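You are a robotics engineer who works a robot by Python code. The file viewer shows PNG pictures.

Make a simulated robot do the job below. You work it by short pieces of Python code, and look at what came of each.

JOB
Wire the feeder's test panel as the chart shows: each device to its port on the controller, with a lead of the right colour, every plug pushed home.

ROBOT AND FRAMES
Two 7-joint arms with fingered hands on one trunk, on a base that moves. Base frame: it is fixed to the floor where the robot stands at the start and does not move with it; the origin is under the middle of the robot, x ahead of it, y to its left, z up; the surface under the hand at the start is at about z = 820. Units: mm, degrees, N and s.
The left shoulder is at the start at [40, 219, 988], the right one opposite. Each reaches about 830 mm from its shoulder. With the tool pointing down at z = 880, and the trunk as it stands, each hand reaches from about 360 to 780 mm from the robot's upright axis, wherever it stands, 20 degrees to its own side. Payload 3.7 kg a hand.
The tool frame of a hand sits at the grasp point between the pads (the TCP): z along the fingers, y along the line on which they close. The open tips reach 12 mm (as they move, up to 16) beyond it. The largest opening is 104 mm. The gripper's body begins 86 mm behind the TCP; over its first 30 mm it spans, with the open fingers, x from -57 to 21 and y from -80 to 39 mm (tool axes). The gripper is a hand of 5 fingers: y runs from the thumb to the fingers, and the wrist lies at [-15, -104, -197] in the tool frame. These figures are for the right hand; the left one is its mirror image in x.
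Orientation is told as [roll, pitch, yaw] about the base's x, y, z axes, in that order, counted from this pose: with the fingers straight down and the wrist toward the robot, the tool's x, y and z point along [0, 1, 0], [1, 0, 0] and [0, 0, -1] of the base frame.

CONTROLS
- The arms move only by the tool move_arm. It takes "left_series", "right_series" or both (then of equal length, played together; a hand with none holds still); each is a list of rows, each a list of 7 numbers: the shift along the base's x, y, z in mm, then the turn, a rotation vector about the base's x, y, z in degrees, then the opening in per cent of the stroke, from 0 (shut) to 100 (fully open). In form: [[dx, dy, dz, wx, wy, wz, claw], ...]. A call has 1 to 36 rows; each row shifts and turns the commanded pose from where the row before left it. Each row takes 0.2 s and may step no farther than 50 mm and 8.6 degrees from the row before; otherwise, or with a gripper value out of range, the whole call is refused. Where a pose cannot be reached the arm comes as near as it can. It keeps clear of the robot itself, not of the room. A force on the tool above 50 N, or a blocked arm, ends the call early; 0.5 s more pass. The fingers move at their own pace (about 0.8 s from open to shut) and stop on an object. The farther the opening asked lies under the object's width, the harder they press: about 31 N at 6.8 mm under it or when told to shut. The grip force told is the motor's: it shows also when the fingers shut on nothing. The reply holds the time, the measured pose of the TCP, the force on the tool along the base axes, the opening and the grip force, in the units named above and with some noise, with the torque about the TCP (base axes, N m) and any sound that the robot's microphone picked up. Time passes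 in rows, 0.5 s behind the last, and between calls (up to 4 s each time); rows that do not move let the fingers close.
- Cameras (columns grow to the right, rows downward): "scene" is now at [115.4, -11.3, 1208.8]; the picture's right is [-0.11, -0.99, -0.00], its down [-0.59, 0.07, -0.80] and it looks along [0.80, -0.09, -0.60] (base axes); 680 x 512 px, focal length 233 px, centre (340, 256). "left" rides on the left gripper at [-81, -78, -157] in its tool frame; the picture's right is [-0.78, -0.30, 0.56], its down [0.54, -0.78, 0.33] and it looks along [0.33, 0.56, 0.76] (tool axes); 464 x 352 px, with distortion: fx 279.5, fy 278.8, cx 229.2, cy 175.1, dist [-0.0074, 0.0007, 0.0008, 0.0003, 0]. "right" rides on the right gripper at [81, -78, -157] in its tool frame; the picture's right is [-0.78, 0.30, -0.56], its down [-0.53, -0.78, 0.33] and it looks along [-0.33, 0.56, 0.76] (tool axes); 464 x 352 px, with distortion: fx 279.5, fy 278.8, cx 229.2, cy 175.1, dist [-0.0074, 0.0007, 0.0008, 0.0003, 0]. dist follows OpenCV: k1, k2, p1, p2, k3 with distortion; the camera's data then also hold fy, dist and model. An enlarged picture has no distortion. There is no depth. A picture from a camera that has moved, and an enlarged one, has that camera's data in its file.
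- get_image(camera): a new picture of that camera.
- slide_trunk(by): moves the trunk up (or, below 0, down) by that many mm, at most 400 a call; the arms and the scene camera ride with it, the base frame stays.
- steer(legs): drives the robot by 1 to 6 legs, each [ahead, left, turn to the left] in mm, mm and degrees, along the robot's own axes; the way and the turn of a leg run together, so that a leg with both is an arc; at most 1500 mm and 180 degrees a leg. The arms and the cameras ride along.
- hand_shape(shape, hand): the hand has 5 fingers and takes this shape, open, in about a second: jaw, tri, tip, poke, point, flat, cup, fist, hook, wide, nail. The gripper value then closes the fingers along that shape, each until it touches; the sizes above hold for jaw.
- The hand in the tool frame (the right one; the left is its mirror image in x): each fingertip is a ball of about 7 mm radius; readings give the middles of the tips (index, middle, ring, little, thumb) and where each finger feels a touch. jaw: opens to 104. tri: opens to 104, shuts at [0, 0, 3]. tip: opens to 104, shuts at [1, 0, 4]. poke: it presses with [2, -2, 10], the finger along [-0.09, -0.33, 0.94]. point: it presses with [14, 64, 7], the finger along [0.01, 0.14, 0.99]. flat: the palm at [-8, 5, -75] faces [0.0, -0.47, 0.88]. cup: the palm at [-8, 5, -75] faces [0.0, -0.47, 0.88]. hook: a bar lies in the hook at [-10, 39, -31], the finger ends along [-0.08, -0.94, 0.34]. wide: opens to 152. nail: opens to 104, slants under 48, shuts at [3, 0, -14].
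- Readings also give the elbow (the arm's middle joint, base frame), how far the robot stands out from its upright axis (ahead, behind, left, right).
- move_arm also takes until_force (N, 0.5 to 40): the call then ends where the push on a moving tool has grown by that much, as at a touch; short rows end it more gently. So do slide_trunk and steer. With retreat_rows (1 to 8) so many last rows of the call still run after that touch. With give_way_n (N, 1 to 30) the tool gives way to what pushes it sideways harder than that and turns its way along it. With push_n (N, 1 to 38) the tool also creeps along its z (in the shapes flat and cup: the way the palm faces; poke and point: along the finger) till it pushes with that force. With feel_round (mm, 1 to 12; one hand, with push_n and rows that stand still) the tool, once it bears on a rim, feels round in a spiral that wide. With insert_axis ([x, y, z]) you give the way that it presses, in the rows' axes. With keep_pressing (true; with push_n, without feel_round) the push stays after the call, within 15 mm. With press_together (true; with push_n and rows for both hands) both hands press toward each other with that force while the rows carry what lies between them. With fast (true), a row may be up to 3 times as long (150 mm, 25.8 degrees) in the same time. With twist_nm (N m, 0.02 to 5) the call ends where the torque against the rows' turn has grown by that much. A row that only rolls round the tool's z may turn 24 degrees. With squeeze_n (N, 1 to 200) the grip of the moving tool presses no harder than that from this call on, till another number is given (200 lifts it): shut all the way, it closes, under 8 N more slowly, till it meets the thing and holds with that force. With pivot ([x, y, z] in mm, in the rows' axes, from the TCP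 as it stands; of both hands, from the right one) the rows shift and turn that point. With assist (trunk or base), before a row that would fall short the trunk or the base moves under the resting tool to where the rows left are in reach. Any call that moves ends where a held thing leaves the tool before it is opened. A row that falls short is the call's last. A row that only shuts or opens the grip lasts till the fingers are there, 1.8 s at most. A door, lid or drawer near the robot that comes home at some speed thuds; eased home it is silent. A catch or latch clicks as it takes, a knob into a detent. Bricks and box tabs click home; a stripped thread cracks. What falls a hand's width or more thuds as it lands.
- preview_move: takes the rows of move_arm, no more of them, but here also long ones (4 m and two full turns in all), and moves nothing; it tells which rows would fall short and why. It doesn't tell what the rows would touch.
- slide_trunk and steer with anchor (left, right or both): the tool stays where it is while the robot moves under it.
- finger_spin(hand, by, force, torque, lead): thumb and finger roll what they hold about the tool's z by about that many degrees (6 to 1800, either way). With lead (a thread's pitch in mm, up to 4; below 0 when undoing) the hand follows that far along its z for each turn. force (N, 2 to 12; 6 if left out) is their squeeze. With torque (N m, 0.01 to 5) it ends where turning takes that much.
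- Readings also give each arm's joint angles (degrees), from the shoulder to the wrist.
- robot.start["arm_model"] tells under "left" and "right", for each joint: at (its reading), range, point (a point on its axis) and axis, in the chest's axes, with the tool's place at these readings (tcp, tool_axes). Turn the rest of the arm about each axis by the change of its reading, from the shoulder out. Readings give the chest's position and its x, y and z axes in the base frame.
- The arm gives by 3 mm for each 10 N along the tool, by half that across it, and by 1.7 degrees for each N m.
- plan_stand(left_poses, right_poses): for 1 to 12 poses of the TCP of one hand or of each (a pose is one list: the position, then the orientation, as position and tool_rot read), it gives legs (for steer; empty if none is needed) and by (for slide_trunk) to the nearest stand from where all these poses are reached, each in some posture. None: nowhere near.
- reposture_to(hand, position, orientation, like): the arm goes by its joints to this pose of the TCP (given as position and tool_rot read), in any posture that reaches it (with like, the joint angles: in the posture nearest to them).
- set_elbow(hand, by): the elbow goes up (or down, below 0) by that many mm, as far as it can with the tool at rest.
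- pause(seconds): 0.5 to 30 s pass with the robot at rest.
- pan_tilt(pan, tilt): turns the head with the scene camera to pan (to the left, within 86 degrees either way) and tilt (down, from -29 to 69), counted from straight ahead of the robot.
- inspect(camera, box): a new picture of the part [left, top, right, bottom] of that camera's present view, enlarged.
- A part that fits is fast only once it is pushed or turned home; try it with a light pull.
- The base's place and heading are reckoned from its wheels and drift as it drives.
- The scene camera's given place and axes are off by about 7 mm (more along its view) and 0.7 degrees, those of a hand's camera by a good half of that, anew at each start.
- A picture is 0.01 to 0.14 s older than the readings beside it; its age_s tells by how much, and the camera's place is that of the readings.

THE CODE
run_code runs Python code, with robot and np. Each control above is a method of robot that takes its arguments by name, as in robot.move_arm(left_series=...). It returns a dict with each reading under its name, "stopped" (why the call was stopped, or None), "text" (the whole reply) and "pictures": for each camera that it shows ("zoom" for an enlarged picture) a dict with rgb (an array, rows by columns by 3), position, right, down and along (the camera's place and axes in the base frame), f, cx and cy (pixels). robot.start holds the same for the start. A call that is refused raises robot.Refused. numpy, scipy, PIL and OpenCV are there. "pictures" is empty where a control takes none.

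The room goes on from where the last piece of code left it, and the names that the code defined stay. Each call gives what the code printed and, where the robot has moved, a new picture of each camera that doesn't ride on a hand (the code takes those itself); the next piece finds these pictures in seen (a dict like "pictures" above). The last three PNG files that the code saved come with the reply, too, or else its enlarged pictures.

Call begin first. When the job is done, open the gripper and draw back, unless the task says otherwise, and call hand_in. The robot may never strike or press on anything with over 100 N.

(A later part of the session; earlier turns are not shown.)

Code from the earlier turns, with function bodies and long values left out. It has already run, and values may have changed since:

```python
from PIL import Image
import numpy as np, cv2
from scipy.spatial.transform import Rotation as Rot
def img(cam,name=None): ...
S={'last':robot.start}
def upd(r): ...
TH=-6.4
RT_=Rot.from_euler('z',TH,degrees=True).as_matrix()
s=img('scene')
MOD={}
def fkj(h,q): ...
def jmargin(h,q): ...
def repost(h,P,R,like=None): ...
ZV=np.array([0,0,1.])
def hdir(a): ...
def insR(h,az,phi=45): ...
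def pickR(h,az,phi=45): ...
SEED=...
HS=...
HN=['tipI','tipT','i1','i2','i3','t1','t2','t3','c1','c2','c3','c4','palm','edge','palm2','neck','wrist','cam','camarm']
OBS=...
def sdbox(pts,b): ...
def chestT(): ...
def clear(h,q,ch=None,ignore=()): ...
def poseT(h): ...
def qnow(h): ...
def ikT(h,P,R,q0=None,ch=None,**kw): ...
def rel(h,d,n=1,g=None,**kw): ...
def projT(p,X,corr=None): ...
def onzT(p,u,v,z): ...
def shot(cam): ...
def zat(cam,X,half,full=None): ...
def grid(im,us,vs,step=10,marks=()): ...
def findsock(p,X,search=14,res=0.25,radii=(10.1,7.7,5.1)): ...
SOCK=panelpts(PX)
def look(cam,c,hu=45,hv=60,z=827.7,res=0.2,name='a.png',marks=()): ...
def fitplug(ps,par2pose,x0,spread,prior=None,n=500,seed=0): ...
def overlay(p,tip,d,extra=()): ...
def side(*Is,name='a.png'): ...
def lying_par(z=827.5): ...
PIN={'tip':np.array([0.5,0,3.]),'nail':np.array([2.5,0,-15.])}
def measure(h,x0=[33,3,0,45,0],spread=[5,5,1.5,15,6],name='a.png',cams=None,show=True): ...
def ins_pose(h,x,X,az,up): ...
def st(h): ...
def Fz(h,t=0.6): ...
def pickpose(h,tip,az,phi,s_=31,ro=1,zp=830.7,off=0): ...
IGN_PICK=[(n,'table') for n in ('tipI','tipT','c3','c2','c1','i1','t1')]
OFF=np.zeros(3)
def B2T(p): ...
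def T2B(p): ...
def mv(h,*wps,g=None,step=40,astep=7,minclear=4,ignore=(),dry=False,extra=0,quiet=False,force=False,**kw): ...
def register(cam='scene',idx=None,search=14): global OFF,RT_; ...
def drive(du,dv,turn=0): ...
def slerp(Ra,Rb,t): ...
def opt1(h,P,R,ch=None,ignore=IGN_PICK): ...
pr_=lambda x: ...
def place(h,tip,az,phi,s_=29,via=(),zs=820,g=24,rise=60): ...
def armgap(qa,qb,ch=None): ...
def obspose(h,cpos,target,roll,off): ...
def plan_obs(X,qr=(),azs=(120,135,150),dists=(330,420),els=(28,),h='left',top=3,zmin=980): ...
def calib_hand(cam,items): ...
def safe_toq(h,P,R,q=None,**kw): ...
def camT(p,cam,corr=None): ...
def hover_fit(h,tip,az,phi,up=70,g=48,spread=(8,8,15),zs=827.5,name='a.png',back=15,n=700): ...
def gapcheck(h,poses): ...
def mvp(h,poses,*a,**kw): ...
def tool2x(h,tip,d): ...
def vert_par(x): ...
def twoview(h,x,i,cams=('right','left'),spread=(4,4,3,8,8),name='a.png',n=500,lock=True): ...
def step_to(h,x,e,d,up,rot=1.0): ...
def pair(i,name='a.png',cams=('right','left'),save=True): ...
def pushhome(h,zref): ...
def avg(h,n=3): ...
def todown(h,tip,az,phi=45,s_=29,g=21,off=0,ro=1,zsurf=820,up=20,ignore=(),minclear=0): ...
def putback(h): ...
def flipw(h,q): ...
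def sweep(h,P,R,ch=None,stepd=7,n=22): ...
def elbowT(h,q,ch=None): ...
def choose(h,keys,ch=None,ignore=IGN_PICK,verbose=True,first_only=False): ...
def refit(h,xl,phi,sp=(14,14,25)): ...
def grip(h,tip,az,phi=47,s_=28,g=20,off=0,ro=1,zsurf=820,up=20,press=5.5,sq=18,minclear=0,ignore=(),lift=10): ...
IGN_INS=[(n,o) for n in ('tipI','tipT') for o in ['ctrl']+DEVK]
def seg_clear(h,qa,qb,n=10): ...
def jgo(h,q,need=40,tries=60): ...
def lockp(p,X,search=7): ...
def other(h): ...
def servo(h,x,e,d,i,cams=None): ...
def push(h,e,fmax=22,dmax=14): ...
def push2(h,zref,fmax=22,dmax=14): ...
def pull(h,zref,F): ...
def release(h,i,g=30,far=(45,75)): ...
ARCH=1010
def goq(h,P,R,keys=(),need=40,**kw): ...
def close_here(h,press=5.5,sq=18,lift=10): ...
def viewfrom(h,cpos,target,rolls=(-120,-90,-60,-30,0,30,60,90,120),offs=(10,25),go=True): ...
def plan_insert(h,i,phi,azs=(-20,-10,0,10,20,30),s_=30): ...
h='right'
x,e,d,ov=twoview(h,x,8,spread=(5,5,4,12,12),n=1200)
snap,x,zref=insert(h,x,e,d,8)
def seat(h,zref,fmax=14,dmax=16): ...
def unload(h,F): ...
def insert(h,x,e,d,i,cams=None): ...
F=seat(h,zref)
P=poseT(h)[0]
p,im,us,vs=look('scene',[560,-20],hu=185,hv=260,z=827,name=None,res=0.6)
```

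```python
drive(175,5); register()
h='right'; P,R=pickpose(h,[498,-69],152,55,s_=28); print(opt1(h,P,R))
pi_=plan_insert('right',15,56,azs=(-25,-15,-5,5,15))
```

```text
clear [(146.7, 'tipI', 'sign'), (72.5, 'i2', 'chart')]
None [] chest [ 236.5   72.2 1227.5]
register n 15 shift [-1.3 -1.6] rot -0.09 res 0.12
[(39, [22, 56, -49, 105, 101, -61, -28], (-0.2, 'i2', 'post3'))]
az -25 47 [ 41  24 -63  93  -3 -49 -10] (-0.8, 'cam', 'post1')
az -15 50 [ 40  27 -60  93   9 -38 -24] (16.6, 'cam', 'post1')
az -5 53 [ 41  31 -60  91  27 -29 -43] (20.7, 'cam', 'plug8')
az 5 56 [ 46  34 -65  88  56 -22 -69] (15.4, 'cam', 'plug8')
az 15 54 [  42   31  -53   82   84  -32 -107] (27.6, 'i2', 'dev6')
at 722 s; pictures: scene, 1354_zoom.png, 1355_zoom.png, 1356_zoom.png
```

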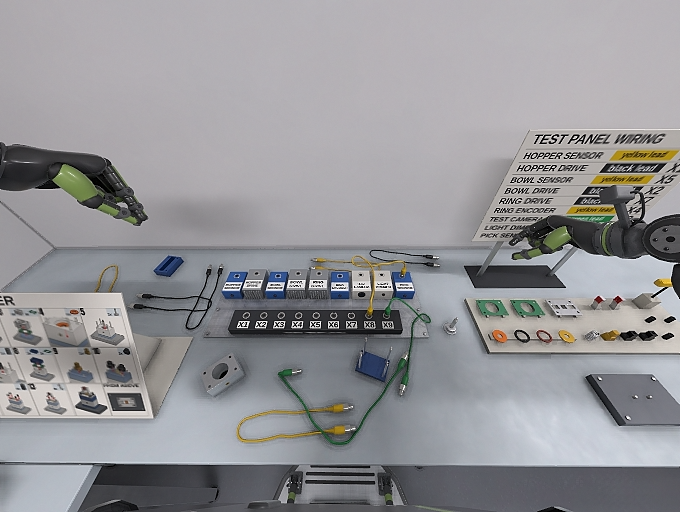

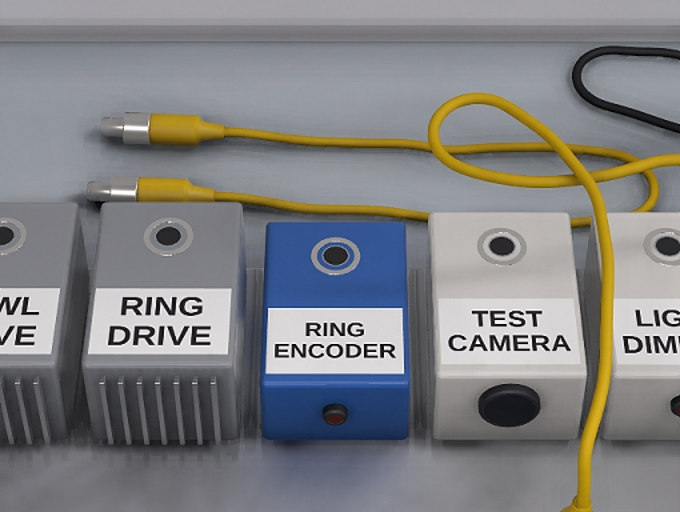

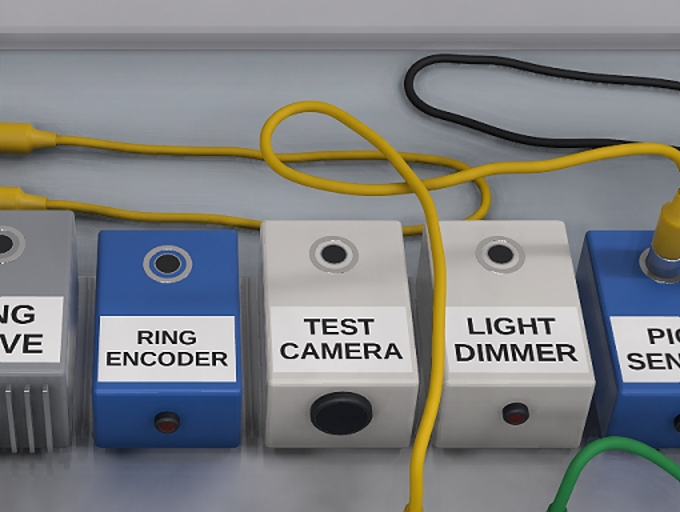

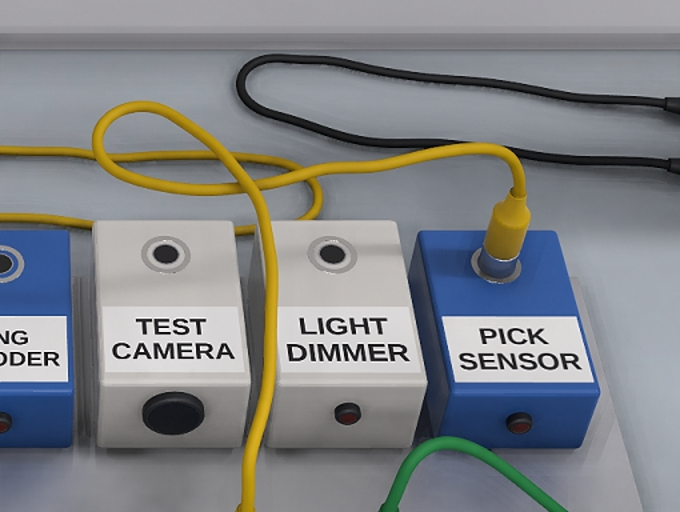

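```python
R=pickR(h,125,65); pin=np.array([519,-81,830.7]); P=pin-R@PIN['tip']
q=choose(h,[(P+[0,-30,140],R),(P+[0,0,30],R),(P,R),(P+[0,-70,10],R)]); jgo(h,q)
mv(h,(P+[-15,-25,70],R),g=48,extra=2)
p=zat(h,[520,-80,828],42); xl,sc=fitplug([p],lying_par(),[498,-69,152],[6,6,10],n=800); print(xl,sc); side(overlay(p,*lying_par()(xl)))
pin=np.r_[xl[:2],830.7]-hdir(xl[2])*25-R[:,1]*[1,1,0]*1.5; P=pin-R@PIN['tip']; print(clear(h,ikT(h,P,R)[0],ignore=IGN_PICK))
```

```text
choose 80 [-10  55   6 139  81 -71  12] -> [-23  52   0 121  79 -56 -13] jm,j6,cl,dj (5, 56, 130, 9)
choose 80 [-12  69   1 139  84 -57  15] -> [-19  67 -13 121  85 -40 -10] jm,j6,cl,dj (5, 40, 133, 12)
right T [ 519.3 -111.9  974. ] F [ 1.2 -0.2  1.3] w 31.6 gf 0.0 q [-10  57   6 139  81 -70  13] clr (66.8, 'tipI', 'post3') []
sim err 0.0 jm 7 dj 5 (45.0, 'i2', 'post3') [-20  51   1 134  72 -63   3]
right T [ 506.9 -107.3  902.4] F [-0.6 -0.5  0. ] w 48.2 gf 0.1 q [-20  51   1 135  72 -63   3] clr (45.0, 'i2', 'post3') []
[503.  -69.5 153.8] 0.7385063338195151
(8.2, 'tipI', 'fixbase')
at 726 s; pictures: scene, a.png
```

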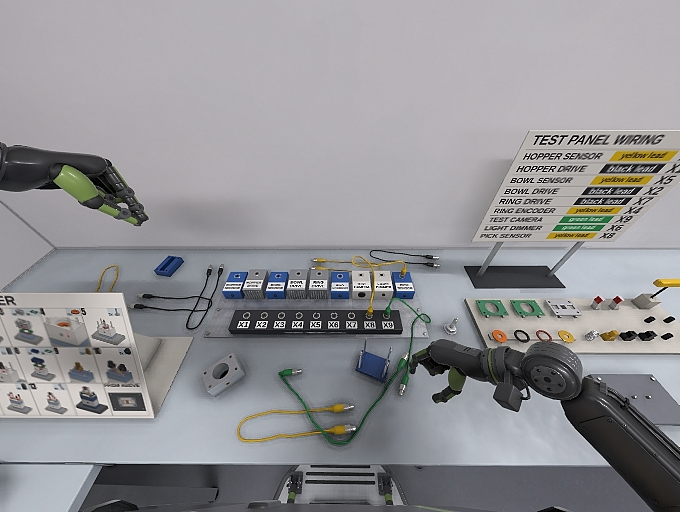

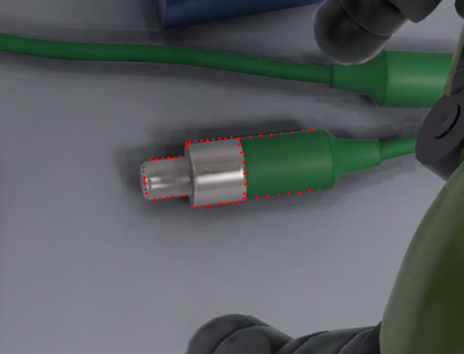

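```python
mv(h,(P+[0,0,50],R),(P+[0,0,10],R),g=23,extra=2,quiet=True,ignore=IGN_PICK)
w=close_here(h,press=4,sq=12)
if w>3:
    place(h,[500,-125],140,65,s_=25)
    rel(h,[0,0,0],g=48)
    p=zat('scene',[520,-135,828],50); xl,sc=fitplug([p],lying_par(),[500,-128,150],[15,15,30],n=2500); print(xl,sc); side(overlay(p,*lying_par()(xl)),zat('scene',[620,-120,840],160)['rgb'])
    print(opt1(h,*pickpose(h,xl[:2],xl[2],47)))
```

```text
z 832.8999999999996 w 14.7 15.0 lifted w 14.8 gf 11.9 tips [[1.3, 12.3, 3.0], [0.5, -11.8, 1.9]] touch [[0.1, 8.3, 2.8], [1.9, -6.1, 3.0]]
placed dz -0.9
[ 527.9 -136.8  183.3] 0.6714641870326781
[(24, [49, 43, -73, 72, 116, -91, -57], (9.1, 'c3', 'plate'))]
at 741 s; pictures: scene, a.png
```

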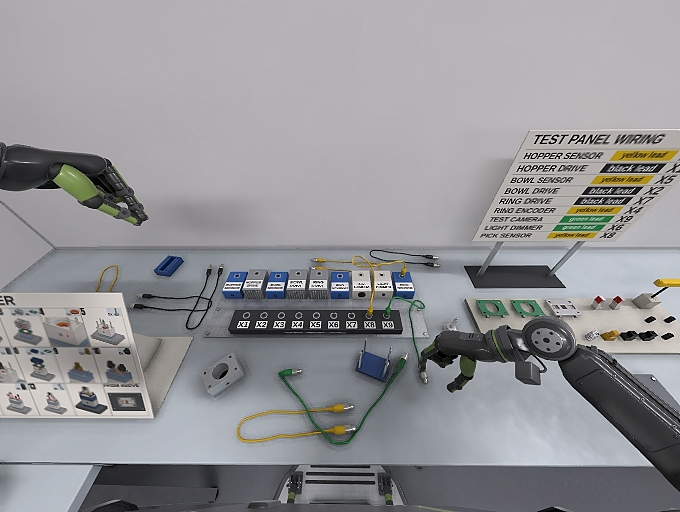

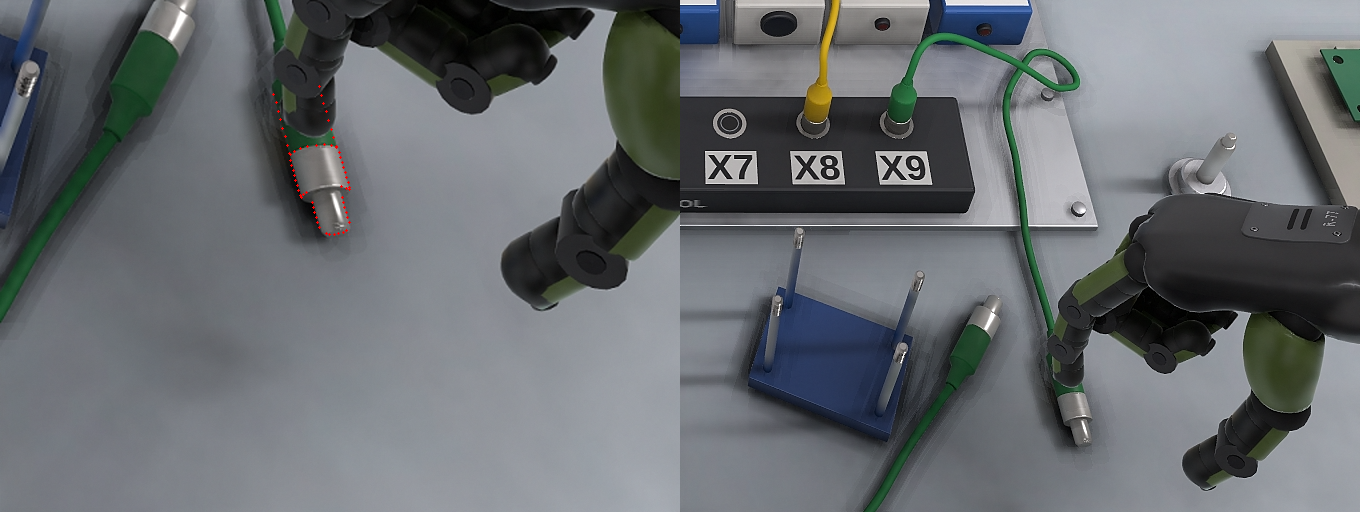

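```python
qi=[t for t in pi_ if t[0]==-5][0][1]
def setobs(i,qlist,h='left',azs=(110,122,135),dists=(380,450),els=(27,),k=0):
    ob=plan_obs(SOCK[i],qlist,azs=azs,dists=dists,els=els,h=h,top=1); jgo(h,ob[k][8])
P,R=pickpose(h,xl[:2],xl[2],51,s_=28); Pi,Ri=SOCK[15]+[0,0,18],insR(h,-5,53)
keys=[(P+[0,0,110],R),(P,R),(P+[20,0,90],R),(np.array([700,-80,1030.]),slerp(R,Ri,.8)),(Pi+[-55,10,100],Ri),(Pi+[-50,5,25],Ri),(Pi,Ri)]
mv(h,(poseT(h)[0]+[0,0,70],None),quiet=True)
q=choose(h,keys); jgo(h,q)
setobs(15,[qi,qnow(h)])
xl,sc,ov=hover_fit(h,xl[:2],xl[2],51)
w=grip(h,xl[:2],xl[2],phi=51,off=-1)
rel(h,[0,0,30],n=3); x,o=measure(h,[31,4,0,53,0],name=None); side(ov,o[0])
```

```text
choose 86 [ 58  52 -70  91 121 -92 -45] -> [ 51  34 -73  91  27 -27 -30] jm,j6,cl,dj (20, 27, 58, 14)
choose 85 [ 68  54 -85  91 128 -86 -49] -> [ 59  35 -85  91  21 -24 -15] jm,j6,cl,dj (20, 24, 58, 16)
right T [ 558.4 -134.7  942.5] F [-0.2 -1.   0. ] w 46.8 gf 0.0 q [ 56  52 -66  91 120 -94 -44] clr (55.5, 'i1', 'post3') []
178 (135, 450, 27, 90, 25) [ 709.4  183.  1065.7] [ 51  63 -57 124  81 -24 -60] ((66.2, 'fore', 'sign'), 161) 1051
left T [ 709.   182.9 1064.9] F [0.4 0.1 0. ] w 0.0 gf 16.0 q [ 49  63 -55 124  81 -25 -60] clr (66.9, 'fore', 'sign') []
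lying [ 530.2 -135.9  183.8] 0.67
down err [-0.3  1.  -0.9] [[-4.9, 18.4, 10.8], None, None, None, None] True F [ 0.2 -1.   1.7]
w 7.6 6.7 lifted w 7.3 gf 8.3 tips [[1.4, 10.8, 5.5], [-0.3, -12.7, 3.1]] touch [[1.0, 7.6, 5.0], [-0.6, -8.1, 3.0]]
inhand [28.8  1.  -0.4 53.2 -3.2] 0.39 w 7.3 gf 7.8
at 758 s; pictures: scene, a.png
```

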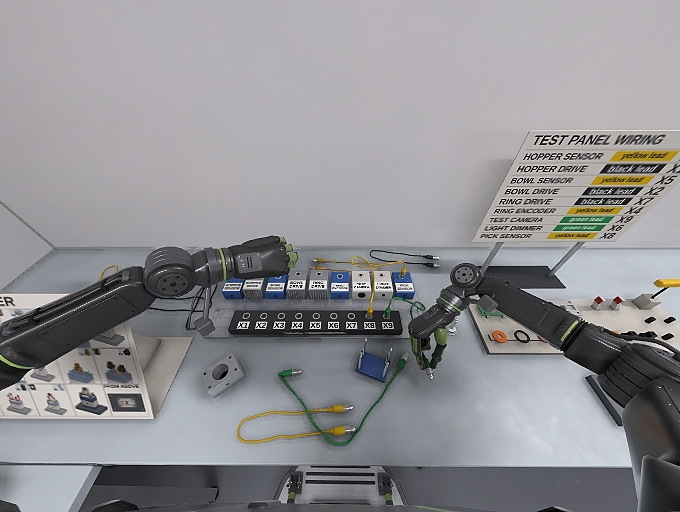

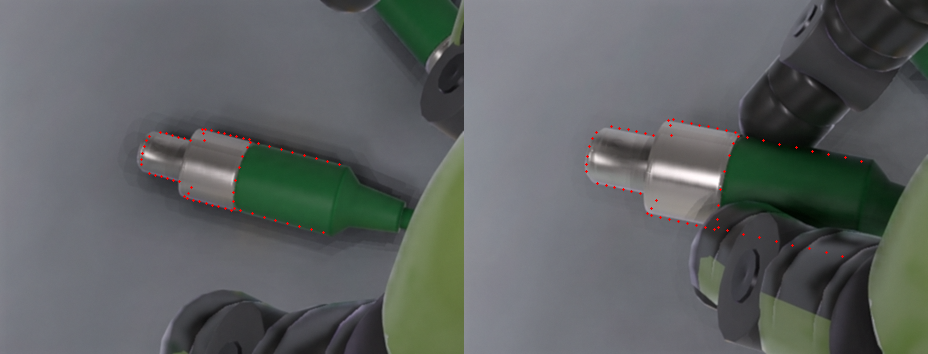

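```python
x=np.array([29.5,3,-0.5,53,-2]); X=SOCK[15]; az=-5; P,R=ins_pose(h,x,X,az,20); Pc,Rc=poseT(h)
mv(h,([580,-140,940],None),([690,-100,1020],slerp(Rc,R,0.8)),(P+[-60,10,95],R),step=22,astep=5,extra=1)
side(zat('left',[770,-30,930],130)['rgb'],img('right')['rgb'])
```

```text
sim err 0.0 jm 18 dj 6 (38.8, 'i2', 'post3') [ 51  39 -60 116  32 -50 -29]
right T [ 772.    19.8 1017.1] F [ 0.1 -0.8 -0.4] w 6.4 gf 7.7 q [ 52  39 -60 116  32 -50 -28] clr (92.8, 'cam', 'post3') []
at 764 s; pictures: scene, a.png
```

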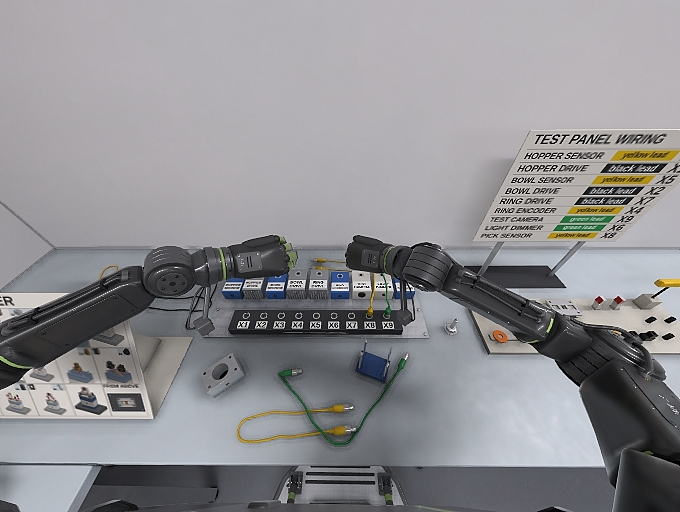

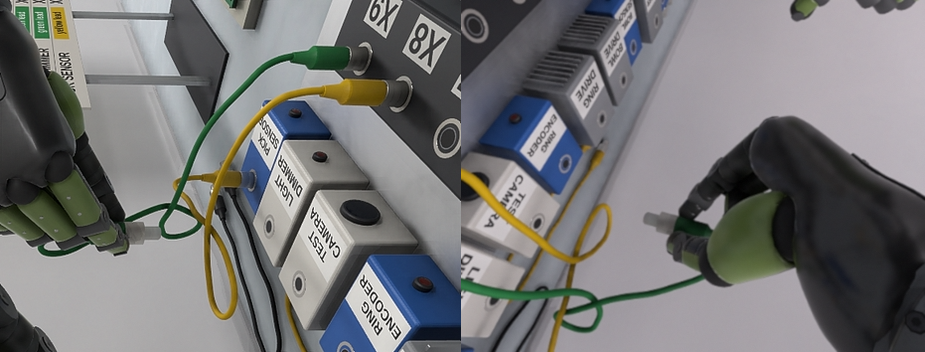

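```python
def upr(p,I=None):
    I=Image.fromarray(p['rgb']) if I is None else I
    o,Rc=camT(p,p['cam']); d=Rc@np.array([(I.width/2-p['cx'])/p['f'],(I.height/2-p['cy'])/p['f'],1]); X=o+d*300
    a,b=projT(p,np.array([X,X+[0,0,5]])); ang=np.degrees(np.arctan2(b[0]-a[0],a[1]-b[1])); k=int(np.round(ang/90))%4
    return I.rotate(90*k,expand=True)
mv(h,(P+[-50,8,5],R),step=15,until_force=5,quiet=True); a_=upr(zat('left',[790,0,910],90))
mv(h,(P,R),step=15,until_force=5,extra=2); b_=upr(zat('left',[800,0,910],90))
SHIFT={}; x,e,d,ov=twoview(h,x,15,spread=(5,5,4,10,10),n=1000); side(a_,b_,name='b.png')
```

```text
sim err 0.0 jm 40 dj 3 (10.8, 'cam', 'post3') [ 49  35 -66  95  33 -31 -36]
right T [831.    9.2 922.7] F [-0.6 -0.6  0.1] w 6.5 gf 8.3 q [ 49  35 -66  96  32 -32 -36] clr (40.1, 'cam', 'post3') []
[('right', 0.31, [0.7, -1.5, 0.4]), ('left', 0.3, [-1.2, -1.5, 0.4])] 
  tip-sock [ 2.  -1.5 21. ] tilt [-4.4 -1.6] sc 0.23 x [29.6  5.8  0.7 57.2 -3.8]
at 771 s; pictures: scene, a.png, b.png
```

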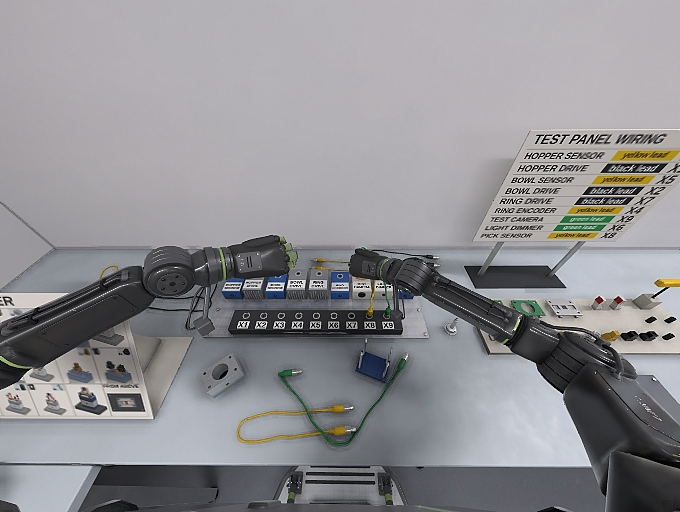

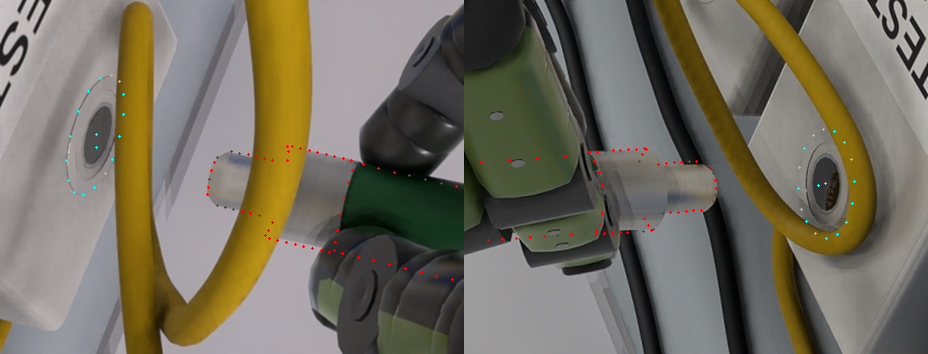

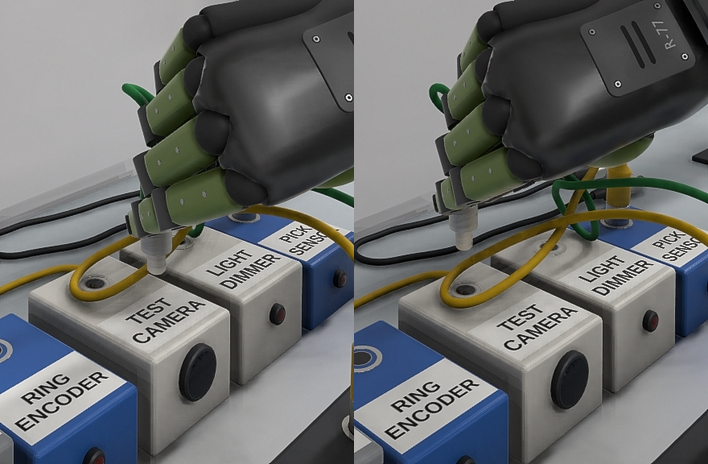

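```python
Pc,Rc=poseT(h); mv(h,(Pc+[-10,10,60],None),(Pc+[-50,40,95],None),step=15,until_force=5,quiet=True)
side(upr(zat('left',[810,0,910],100)))
P,R=ins_pose(h,x,X,-32,3); e_=hdir(-32)
qa=ikT(h,P,R)[0]; qb=ikT(h,P-e_*70+[0,0,60],R)[0]; print(np.round(qa),clear(h,qa,ignore=IGN_INS))
ob=plan_obs(X,[qa,qb,qnow(h)],azs=(100,108,116),dists=(380,440,500),els=(25,31))
```

```text
[ 37.  20. -59.  95. -12. -54.  -5.] (-0.3, 'cam', 'post1')
185 (100, 380, 31, 60, 25) [ 875.2  169.7 1019.8] [  68   15  -33   29  108  -85 -112] ((64.5, 'upper', 'sign'), 104) 1000
183 (116, 500, 31, 120, 8) [ 742.6  239.6 1064.3] [  62   56  -52  105  101  -67 -112] ((60.6, 'fore', 'sign'), 114) 1049
179 (100, 380, 25, 60, 25) [ 872.7  184.1 1003.2] [  68   14  -26   19  108  -90 -121] ((68.0, 'fore', 'sign'), 112) 982
at 776 s; pictures: scene, a.png
```

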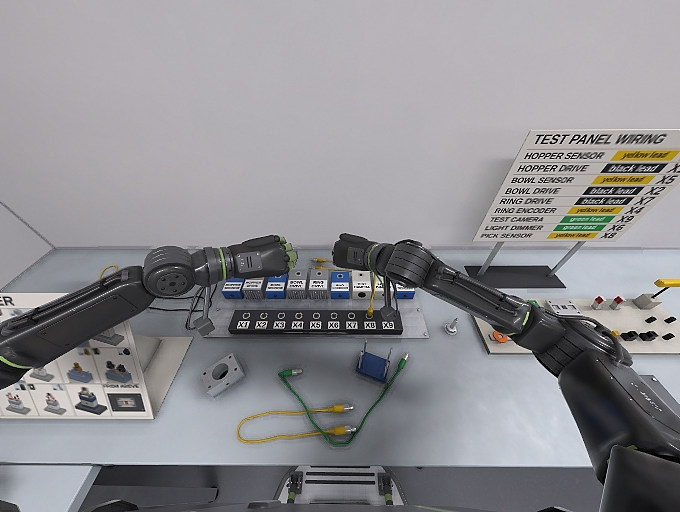

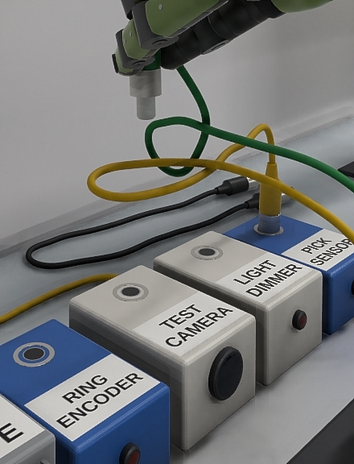

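```python
az=-48; x=np.array([29.6,5,0,55.5,-3]); P,R=ins_pose(h,x,X,az,14); e_=hdir(az)
qa=ikT(h,P-[0,0,25],R)[0]; qb=ikT(h,P-e_*75+[0,0,60],R)[0]; print(np.round(qa),clear(h,qa,ignore=IGN_INS))
ob=plan_obs(X,[qa,qb,qnow(h)],azs=(102,110),dists=(420,480),els=(25,),top=2); jgo('left',ob[0][8])
mv(h,(P-e_*75+[0,0,85],R),step=15,astep=5,until_force=5)
mv(h,(P-e_*75+[0,0,4],R),step=15,until_force=5,quiet=True); a_=upr(zat('left',[800,30,910],90))
mv(h,(P,R),step=12,until_force=5,extra=2); b_=upr(zat('left',[820,0,910],90))
SHIFT={}; x,e,d,ov=twoview(h,x,15,spread=(5,5,4,10,10),n=1000); side(a_,b_,name='b.png')
```

```text
[ 38.  10. -59.  86. -22. -68.   5.] (18.0, 't1', 'dev6')
140 (102, 420, 25, 60, 25) [ 859.   220.8 1020.1] [  61   22  -26   37  111  -88 -112] ((21.8, 'fore', 'sign'), 98) 999
119 (102, 480, 25, 60, 8) [819.8 274.7 996.6] [  67   28  -42   35  114  -97 -110] ((10.7, 'fore', 'sign'), 116) 979
left T [ 876.1  265.1 1058.5] F [ 0.3 -0.6 -1. ] w 0.0 gf 15.8 q [ 59  33 -30  62 101 -73 -96] clr (1.3, 'fore', 'sign') []
sim err 0.0 jm 24 dj 7 (80.4, 'fore', 'post3') [ 48   5 -65  99 -15 -91   2]
right T [ 777.6   69.8 1000.2] F [-0.5 -0.1  0.5] w 6.5 gf 7.9 q [ 47   5 -64 100 -16 -91   1] clr (79.2, 'fore', 'post3') []
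sim err 0.2 jm 31 dj 1 (33.5, 'tipT', 'dev6') [ 44  13 -65  89 -16 -73   8]
right T [831.3  11.9 918.4] F [0.6 0.3 1. ] w 8.2 gf 8.2 q [ 45  14 -66  89 -15 -73   8] clr (36.6, 'tipT', 'dev6') []
[('right', 0.12, [0.0, 0.0, 0.0]), ('left', 0.24, [-0.0, -1.0, 1.5])] 
  tip-sock [ 3.8 -1.2 14. ] tilt [-5.9  2. ] sc 0.27 x [31.6 10.3  2.9 60.8 -5.7]
at 789 s; hardest press of base, trunk or arm so far: 54 N; pictures: scene, a.png, b.png
```

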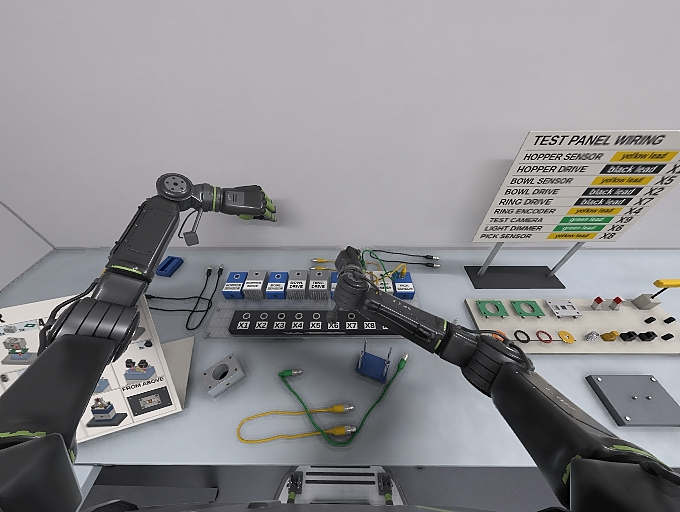

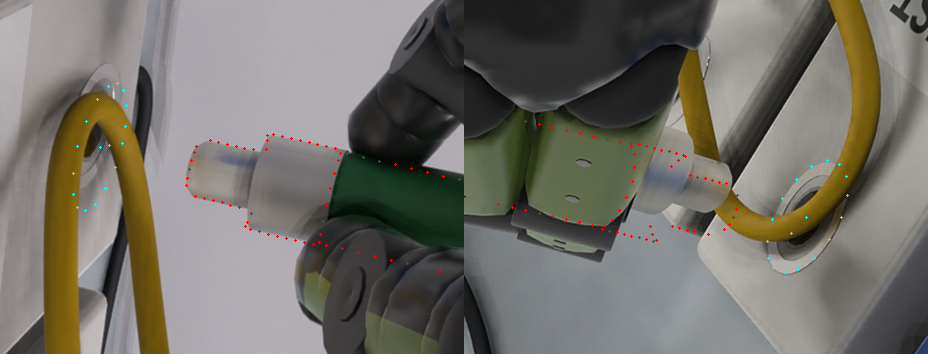

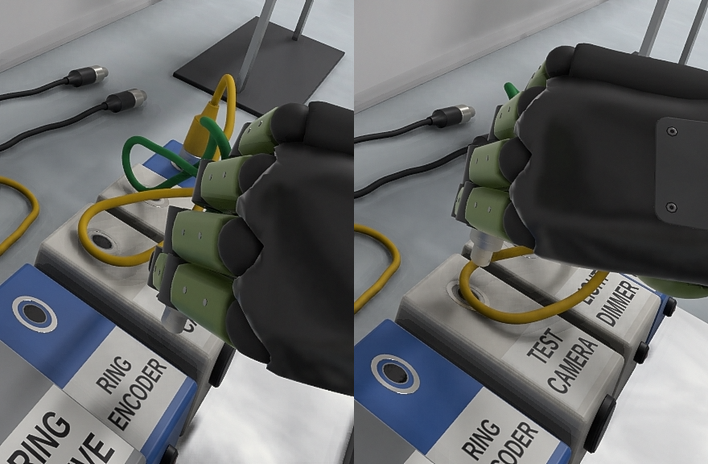

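```python
st('left'); print(S['last']['left_elbow'],B2T(S['last']['left_elbow']))
r=upd(robot.pan_tilt(pan=45,tilt=50)); s1=shot('scene'); Image.fromarray(s1['rgb']).save('a.png')
side(zat('scene',[540,600,930],230,s1)['rgb'],name='b.png')
```

```text
left T [ 876.3  265.4 1059.9] F [-0.4 -0.3  0.1] w 0.0 gf 16.1 q [ 59  33 -30  62 101 -73 -96] clr (0.3, 'fore', 'sign') []
[564.0, 394.0, 1103.3] [ 515.6  453.2 1103.3]
at 791 s; hardest press of base, trunk or arm so far: 54 N; pictures: scene, a.png, b.png
```

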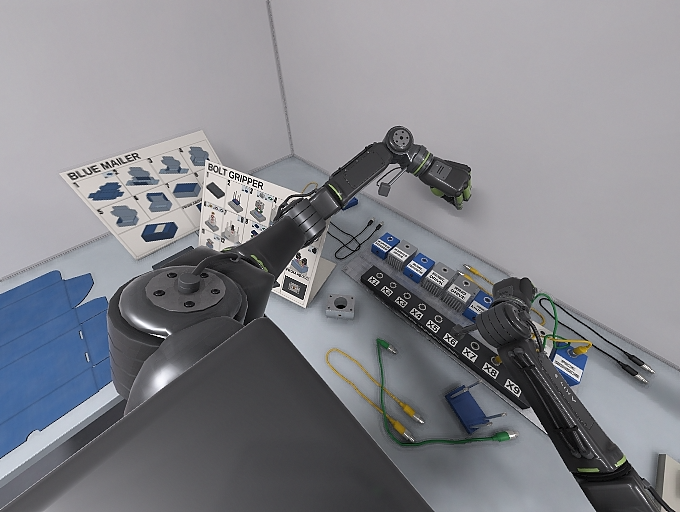

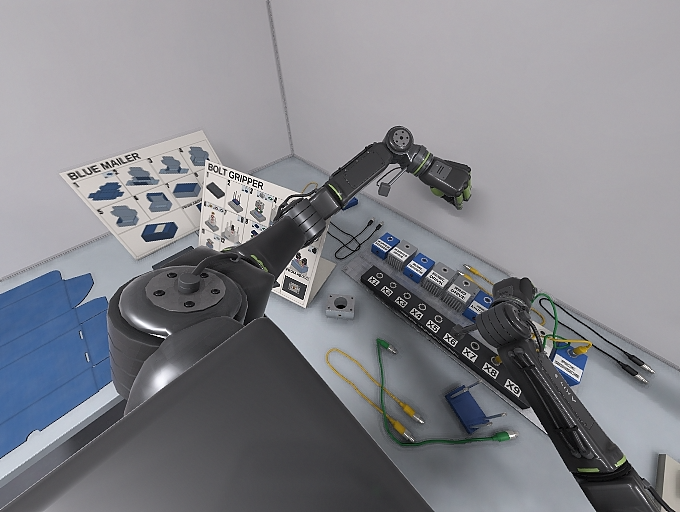

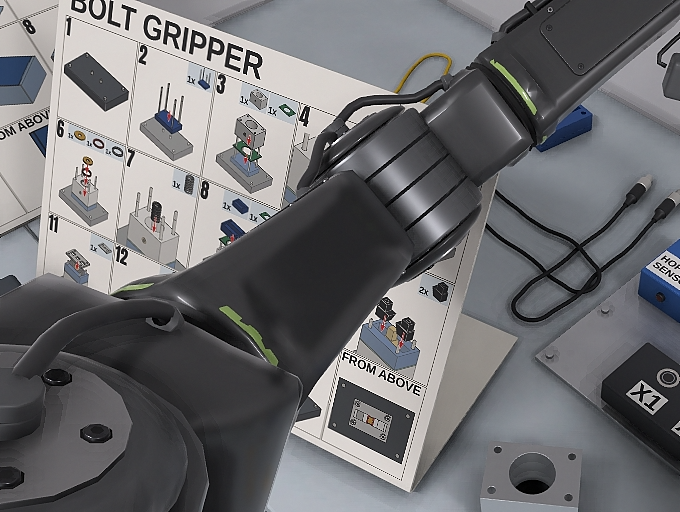

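```python
zz=zat('scene',[540,600,930],230,s1)
print('botR',onzT(zz,412,492,822),'baseR',onzT(zz,518,337,822),'(was 446,479 and 633,477)')
def pts_arm(h,q):
    c,C=chestT(); return c+fkj(h,q)[2]@C.T
q0=qnow('left'); qprev=np.array([49,63,-55,124,81,-25,-60.])
for t in (0,.15,.3,.6,1):
    q=q0+(qprev-q0)*t; print(t,pts_arm('left',q)[3:6].round().tolist(),clear('left',q))
print('target',pts_arm('left',ob[0][8])[3:6].round().tolist())
for dq in ([8,0,0,0,0,0,0],[8,0,-8,0,0,0,0],[8,-3,-4,0,0,0,0]):
    q=q0+dq; print(dq,pts_arm('left',q)[3:6].round().tolist(),clear('left',q))
print([ (round(t,2),clear('left',qprev+(ob[0][8]-qprev)*t)) for t in np.linspace(0,1,8)])
```

```text
botR [469.  430.5 822. ] baseR [647.  487.5 822. ] (was 446,479 and 633,477)
0 [[515.0, 455.0, 1104.0], [609.0, 457.0, 1121.0], [796.0, 433.0, 1186.0]] (0.3, 'fore', 'sign')
0.15 [[500.0, 475.0, 1104.0], [593.0, 468.0, 1126.0], [774.0, 423.0, 1196.0]] (0.4, 'fore', 'sign')
0.3 [[484.0, 494.0, 1106.0], [575.0, 477.0, 1129.0], [749.0, 409.0, 1200.0]] (8.6, 'fore', 'sign')
0.6 [[450.0, 529.0, 1114.0], [535.0, 490.0, 1134.0], [689.0, 378.0, 1192.0]] (25.7, 'fore', 'sign')
1 [[400.0, 567.0, 1134.0], [470.0, 502.0, 1141.0], [585.0, 342.0, 1167.0]] (66.6, 'fore', 'sign')
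target [[542.0, 401.0, 1101.0], [636.0, 417.0, 1091.0], [835.0, 428.0, 1104.0]]
[8, 0, 0, 0, 0, 0, 0] [[530.0, 455.0, 1139.0], [621.0, 457.0, 1169.0], [797.0, 433.0, 1260.0]] (27.3, 'upper', 'sign')
[8, 0, -8, 0, 0, 0, 0] [[531.0, 453.0, 1137.0], [623.0, 448.0, 1160.0], [804.0, 407.0, 1234.0]] (25.7, 'fore', 'sign')
[8, -3, -4, 0, 0, 0, 0] [[538.0, 440.0, 1135.0], [630.0, 434.0, 1162.0], [806.0, 394.0, 1245.0]] (24.5, 'upper', 'sign')
[(np.float64(0.0), (66.6, 'fore', 'sign')), (np.float64(0.14), (38.6, 'fore', 'sign')), (np.float64(0.29), (21.8, 'fore', 'sign')), (np.float64(0.43), (6.9, 'fore', 'sign')), (np.float64(0.57), (-4.2, 'fore', 'sign')), (np.float64(0.71), (-9.1, 'fore', 'sign')), (np.float64(0.86), (2.9, 'fore', 'sign')), (np.float64(1.0), (22.1, 'fore', 'sign'))]
at 791 s; hardest press of base, trunk or arm so far: 54 N; pictures: 1447_zoom.png
```

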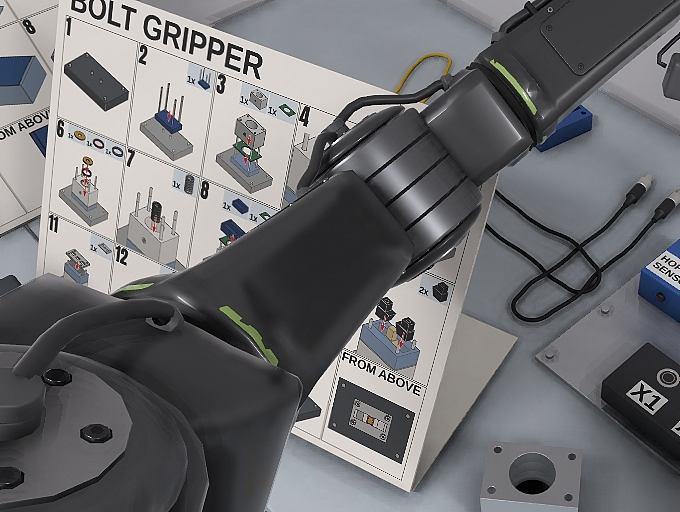

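```python
def jrows(h,q1,n):
    q0=qnow(h); c,C=chestT(); P0,R0_=poseT(h); Pm,Rm,_,_=fkj(h,q0); dP=P0-(c+C@Pm); dR=R0_@(C@Rm).T
    out=[]
    for t in np.linspace(0,1,n+1)[1:]:
        P,R,_,_=fkj(h,q0+(np.array(q1)-q0)*t); out.append((c+C@P+dP,dR@C@R))
    return out
poses=jrows('left',qnow('left')+[14,0,0,0,0,0,0],12)
q=qnow('left')
for P,R in poses: q,_=ikT('left',P,R,q); print(clear('left',q),end=' ')
mvp('left',poses,minclear=-2)
s1=shot('scene'); zz=zat('scene',[520,640,930],260,s1); side(zz['rgb'],name='b.png')
```

```text
(5.5, 'fore', 'sign') (8.6, 'fore', 'sign') (11.8, 'fore', 'sign') (15.4, 'fore', 'sign') (19.4, 'fore', 'sign') (23.8, 'fore', 'sign') (26.4, 'upper', 'sign') (28.4, 'upper', 'sign') (30.8, 'upper', 'sign') (33.5, 'upper', 'sign') (36.5, 'upper', 'sign') (39.8, 'upper', 'sign') sim err 0.1 jm 41 dj 1 (5.5, 'fore', 'sign') [ 72  32 -29  62  99 -74 -96]
left T [ 900.5  265.1 1208.1] F [ 0.1  0.1 -0.3] w 0.0 gf 16.4 q [ 72  31 -27  63  98 -75 -95] clr (36.8, 'upper', 'sign') []
at 794 s; hardest press of base, trunk or arm so far: 54 N; pictures: scene, b.png
```

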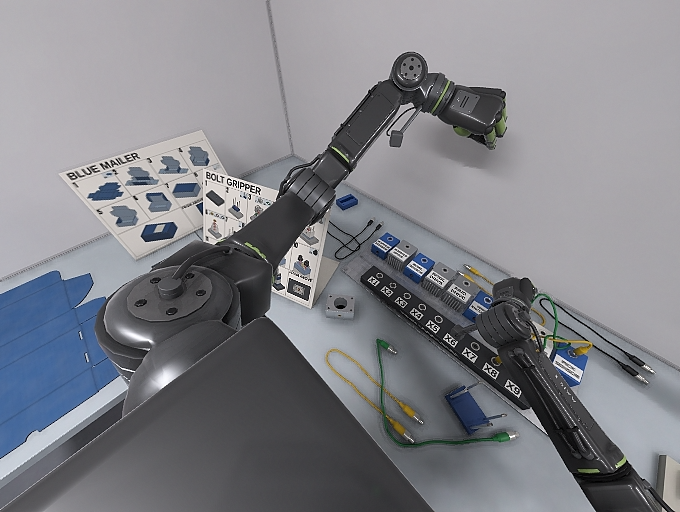

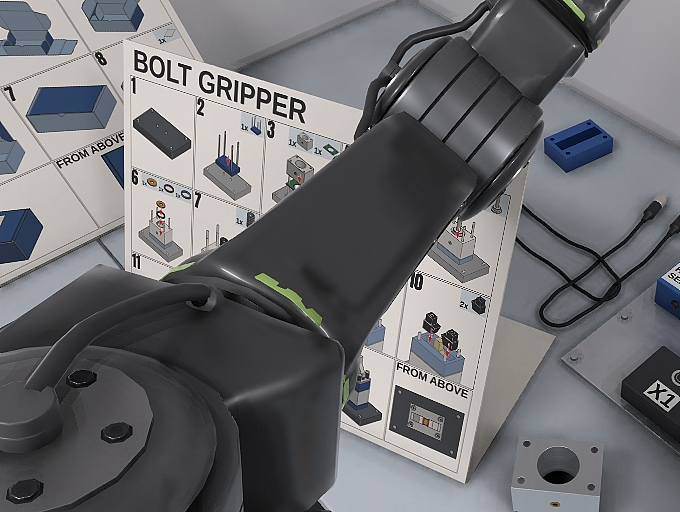

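```python
bR=onzT(zz,465,484,822); kR=onzT(zz,556,336,822); tL=onzT(zz,125,41,1080); print('botR',bR,'baseR',kR,'topL',tL,'yaw',np.degrees(np.arctan2(*(kR-bR)[[1,0]])))
print('X1 check',findsock(zat('scene',SOCK[0],30,s1),SOCK[0])[0]-SOCK[0])
# old place from the earlier picture, with the present calibration of that frame
sv=(RT_.copy(),OFF.copy()); RT_=Rot.from_euler('z',TH,degrees=True).as_matrix(); OFF=np.zeros(3); so=dict(s); so['cam']='scene'
OLD={n:onzT(so,*uv,z_) for n,uv,z_ in [('botR',(186.5,354.5),822),('botL',(29,354),822),('baseR',(214.5,295),822),('topR',(164,243),1080)]}; RT_,OFF=sv; print(OLD)
```

```text
botR [478.2 418.5 822. ] baseR [659.6 484.3 822. ] topL [ 476.6  874.1 1080. ] yaw 19.940189360549894
X1 check [-0.5 -0.1  0. ]
{'botR': array([449.7, 487.2, 822. ]), 'botL': array([448.2, 913.4, 822. ]), 'baseR': array([643.2, 487.5, 822. ]), 'topR': array([ 608.7,  495.3, 1080. ])}
at 794 s; hardest press of base, trunk or arm so far: 54 N; pictures: 1453_zoom.png
```

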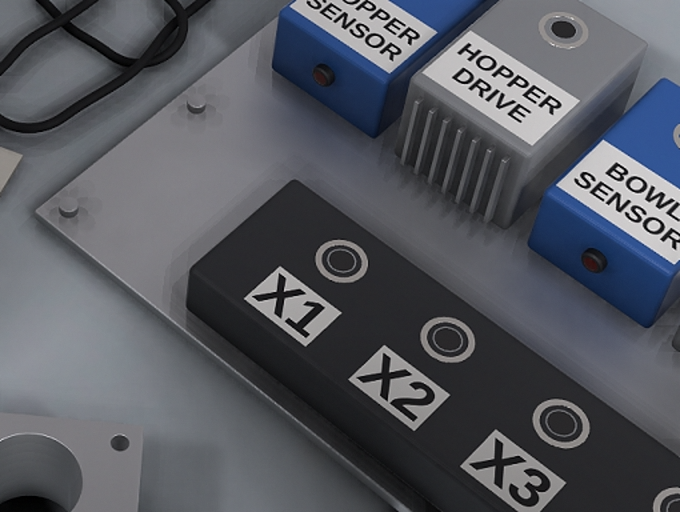

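```python
def set_sign(bR,yaw):
    Rz=Rot.from_euler('z',yaw,degrees=True).as_matrix(); b=np.array([bR[0],bR[1],820.]); sa=np.degrees(np.arctan2(160,260))
    OBS['sign']=(b+Rz@[80,213,131],np.array([7,218,156.]),Rz@Rot.from_euler('y',sa,degrees=True).as_matrix())
    OBS['signleg']=(b+Rz@[130,213,55],np.array([66,175,55.]),Rz); OBS['signbase']=(b+Rz@[96,213,2],np.array([98,214,3.]),Rz)
set_sign(bR,20)
def spheres(h,q,ch):
    c,C=ch; P,R,pts,_=fkj(h,q); P=c+C@P; R=C@R; pts=c+pts@C.T; m=[1,1,1] if h=='right' else [-1,1,1]
    X=[P+(HS[:,:3]*m)@R.T]; r=[HS[:,3]]; names=list(HN); W=P+R@(np.array([-15,-104,-197.])*m)
    for a,b,rad,nm,n in [(pts[3],pts[4],np.array([66,60,54]),'fore',3),(pts[4],W,np.full(6,52),'fore',6),(pts[1],pts[3],np.full(7,62),'upper',7)]:
        X.append(a+np.linspace(0,1,n)[:,None]*(b-a)); r.append(rad); names+=[nm]*n
    return np.vstack(X),np.concatenate(r),names
def qcl(h,q,ch,oth):
    Xs,rs,_=spheres(h,q,ch); m=(Xs[:,0]>660)&(Xs[:,0]<880)&(Xs[:,1]>ARCHV[0])&(Xs[:,1]<ARCHV[1]); lowc=(Xs[:,2]-rs)[m].min()-ARCH if m.any() else 999
    hard=min(min((sdbox(Xs,b)-rs).min() for b in OBS.values()),armgap(*((q,oth) if h=='left' else (oth,q)),ch)[0]-10)
    return hard,lowc
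ARCH=985; ARCHV=[-200,80]
def seg2(h,qa,qb,n):
    oth=qnow(other(h)); ch=chestT(); v=np.array([qcl(h,qa+(qb-qa)*t,ch,oth) for t in np.linspace(0,1,n)]); return v.min(0)
def seg_clear(h,qa,qb,n=10):
    a,b=seg2(h,qa,qb,n); return min(a,b+40)
def jgo(h,q,need=40,tries=80):
    q=np.array(q,float); q0=qnow(h); ch=chestT()
    def ex(q):
        P,R,_,_=fkj(h,q); r=repost(h,T2B(ch[0]+ch[1]@P),RT_@ch[1]@R,q)
        if r.get('stopped') or np.abs(qnow(h)-q).max()>14: st(h); raise RuntimeError('reposture ended off: %s'%r.get('stopped'))
    e0=seg2(h,q0,q0,1); e1=seg2(h,q,q,1)
    if e1[0]<28: raise RuntimeError('goal too near: %s'%(clear(h,q),))
    need=max(22,min(need,e0[0]-4,e1[0]-4)); soft=min(0,e0[1]-5,e1[1]-5)
    if e0[0]<24: raise RuntimeError('start too near: %s'%(clear(h,q0),))
    nn=lambda a,b:int(np.abs(a-b).max()/4)+4
    w=seg2(h,q0,q,nn(q0,q))
    if w[0]<need or w[1]<soft:
        rng=np.random.default_rng(1); cand=[]; lo,hi=MOD[h]['rng'].T
        for k in range(tries):
            v=np.clip(q0+(q-q0)*rng.uniform(.3,.7)+rng.normal(size=7)*[20,15,25,12,10,10,10]+[10,0,-10,0,0,0,0],lo+8,hi-8)
            w=np.minimum(seg2(h,q0,v,8),seg2(h,v,q,8)); cand.append((min(w[0]-need,25)+min(w[1]-soft,10)-0.1*(np.abs(v-q0).max()+np.abs(v-q).max()),v))
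        cand.sort(key=lambda t:-t[0])
        for _,v in cand[:6]:
            w=np.minimum(seg2(h,q0,v,nn(q0,v)),seg2(h,v,q,nn(v,q)))
            if w[0]>=need and w[1]>=soft-10: break
        else: raise RuntimeError('no clear way (need %.0f) %s'%(need,w))
        print('via',np.round(v).astype(int),w); ex(v)
    ex(q); st(h)
def plan_obs(X,qr=(),azs=(120,135,150),dists=(330,420),els=(28,),h='left',top=3,zmin=985):
    out=[]; ch=chestT(); q00=qnow(h); hi=[[95,35,-100,100,80,-30,-60],[95,45,-90,80,120,-50,-110]] if h=='left' else [SEED[h][0],SEED[h][2]]
    for az in azs:
      for D in dists:
        for el in els:
          c=X+D*(hdir(az)*np.cos(np.radians(el))+ZV*np.sin(np.radians(el)))
          for roll in (-120,-90,-60,-30,0,30,60,90,120):
            for off in (8,25):
                P,R=obspose(h,c,X,roll,off)
                for q0 in [q00]+hi:
                    q,e=ikT(h,P,R,q0,center=0.3,iters=35)
                    if e>1 or jmargin(h,q)<8: continue
                    cl=clear(h,q); low=qcl(h,q,ch,qnow(other(h)))[1]
                    if cl[0]<45: continue
                    gap=min([armgap(*((q,k) if h=='left' else (k,q)))[0] for k in qr] or [200])
                    sc=min(cl[0],75)+min(gap,100)+min(low,0)+min(jmargin(h,q),30)-0.05*np.abs(q-q00).max()-0.03*D+(10 if q[5]<0 else 0)
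                    out.append((sc,az,D,el,roll,off,P,R,q,cl,gap,low))
    out.sort(key=lambda t:-t[0])
    for o in out[:top]: print(round(o[0]),o[1:6],o[6],np.round(o[8]).astype(int),o[9:11],round(o[11]))
    return out
upd(robot.pan_tilt(pan=0,tilt=45)); st('left')
ob=plan_obs(X,[qnow('right')],azs=(100,110),dists=(330,400),els=(26,32))
```

```text
left T [ 898.8  265.9 1208.1] F [-0.9 -0.5  0.2] w 0.0 gf 16.1 q [ 72  32 -27  63  98 -74 -95] clr (42.7, 'fore', 'sign') []
162 (100, 400, 32, 60, 8) [843.9 191.3 985.3] [  72   14  -41   25  101  -94 -109] ((58.2, 'fore', 'sign'), 86) 999
161 (100, 400, 32, 60, 8) [843.9 191.3 985.3] [  73   15  -50   25  109  -92 -110] ((56.4, 'fore', 'sign'), 86) 999
161 (100, 400, 32, 60, 8) [843.9 191.3 985.3] [  74   15  -51   25  110  -92 -110] ((56.3, 'fore', 'sign'), 86) 999
at 796 s; hardest press of base, trunk or arm so far: 54 N; pictures: scene
```

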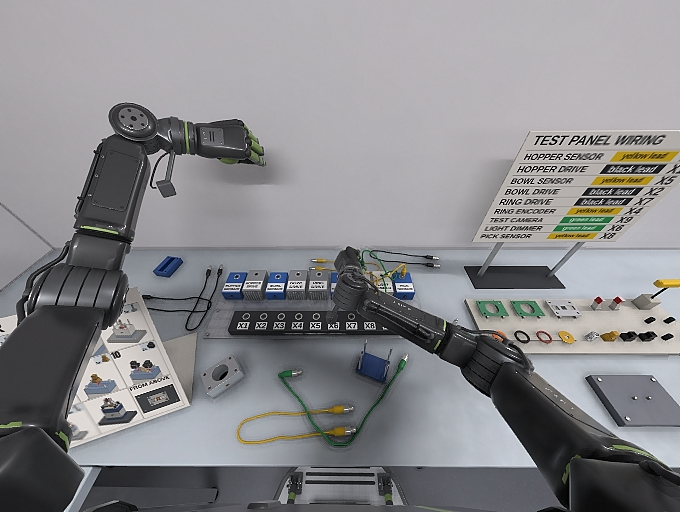

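```python
print(seg2('left',qnow('left'),ob[0][8],15))
jgo('left',ob[0][8])
side(upr(zat('left',X+[0,0,15],45)),upr(zat('right',X+[0,0,15],35)))
```

```text
[ 32.6 999. ]
via [ 78  21 -16  51  92 -77 -94] [ 42.7 999. ]
left T [ 923.   240.8 1274.7] F [0.  0.  0.3] w 0.0 gf 16.7 q [ 78  22 -16  52  92 -77 -94] clr (54.4, 'tipT', 'wall') []
Traceback (most recent call last):
  File "code140", line 3, in <module>
    jgo('left',ob[0][8])
    ~~~^^^^^^^^^^^^^^^^^
  File "code139", line 43, in jgo
    print('via',np.round(v).astype(int),w); ex(v)
                                            ~~^^^
  File "code139", line 26, in ex
    if r.get('stopped') or np.abs(qnow(h)-q).max()>14: st(h); raise RuntimeError('reposture ended off: %s'%r.get('stopped'))
                                                              ^^^^^^^^^^^^^^^^^^^^^^^^^^^^^^^^^^^^^^^^^^^^^^^^^^^^^^^^^^^^^^
RuntimeError: reposture ended off: stopped (right hand): the held thing left the tool; the commanded pose is now the measured one
at 798 s; hardest press of base, trunk or arm so far: 54 N; pictures: scene
```

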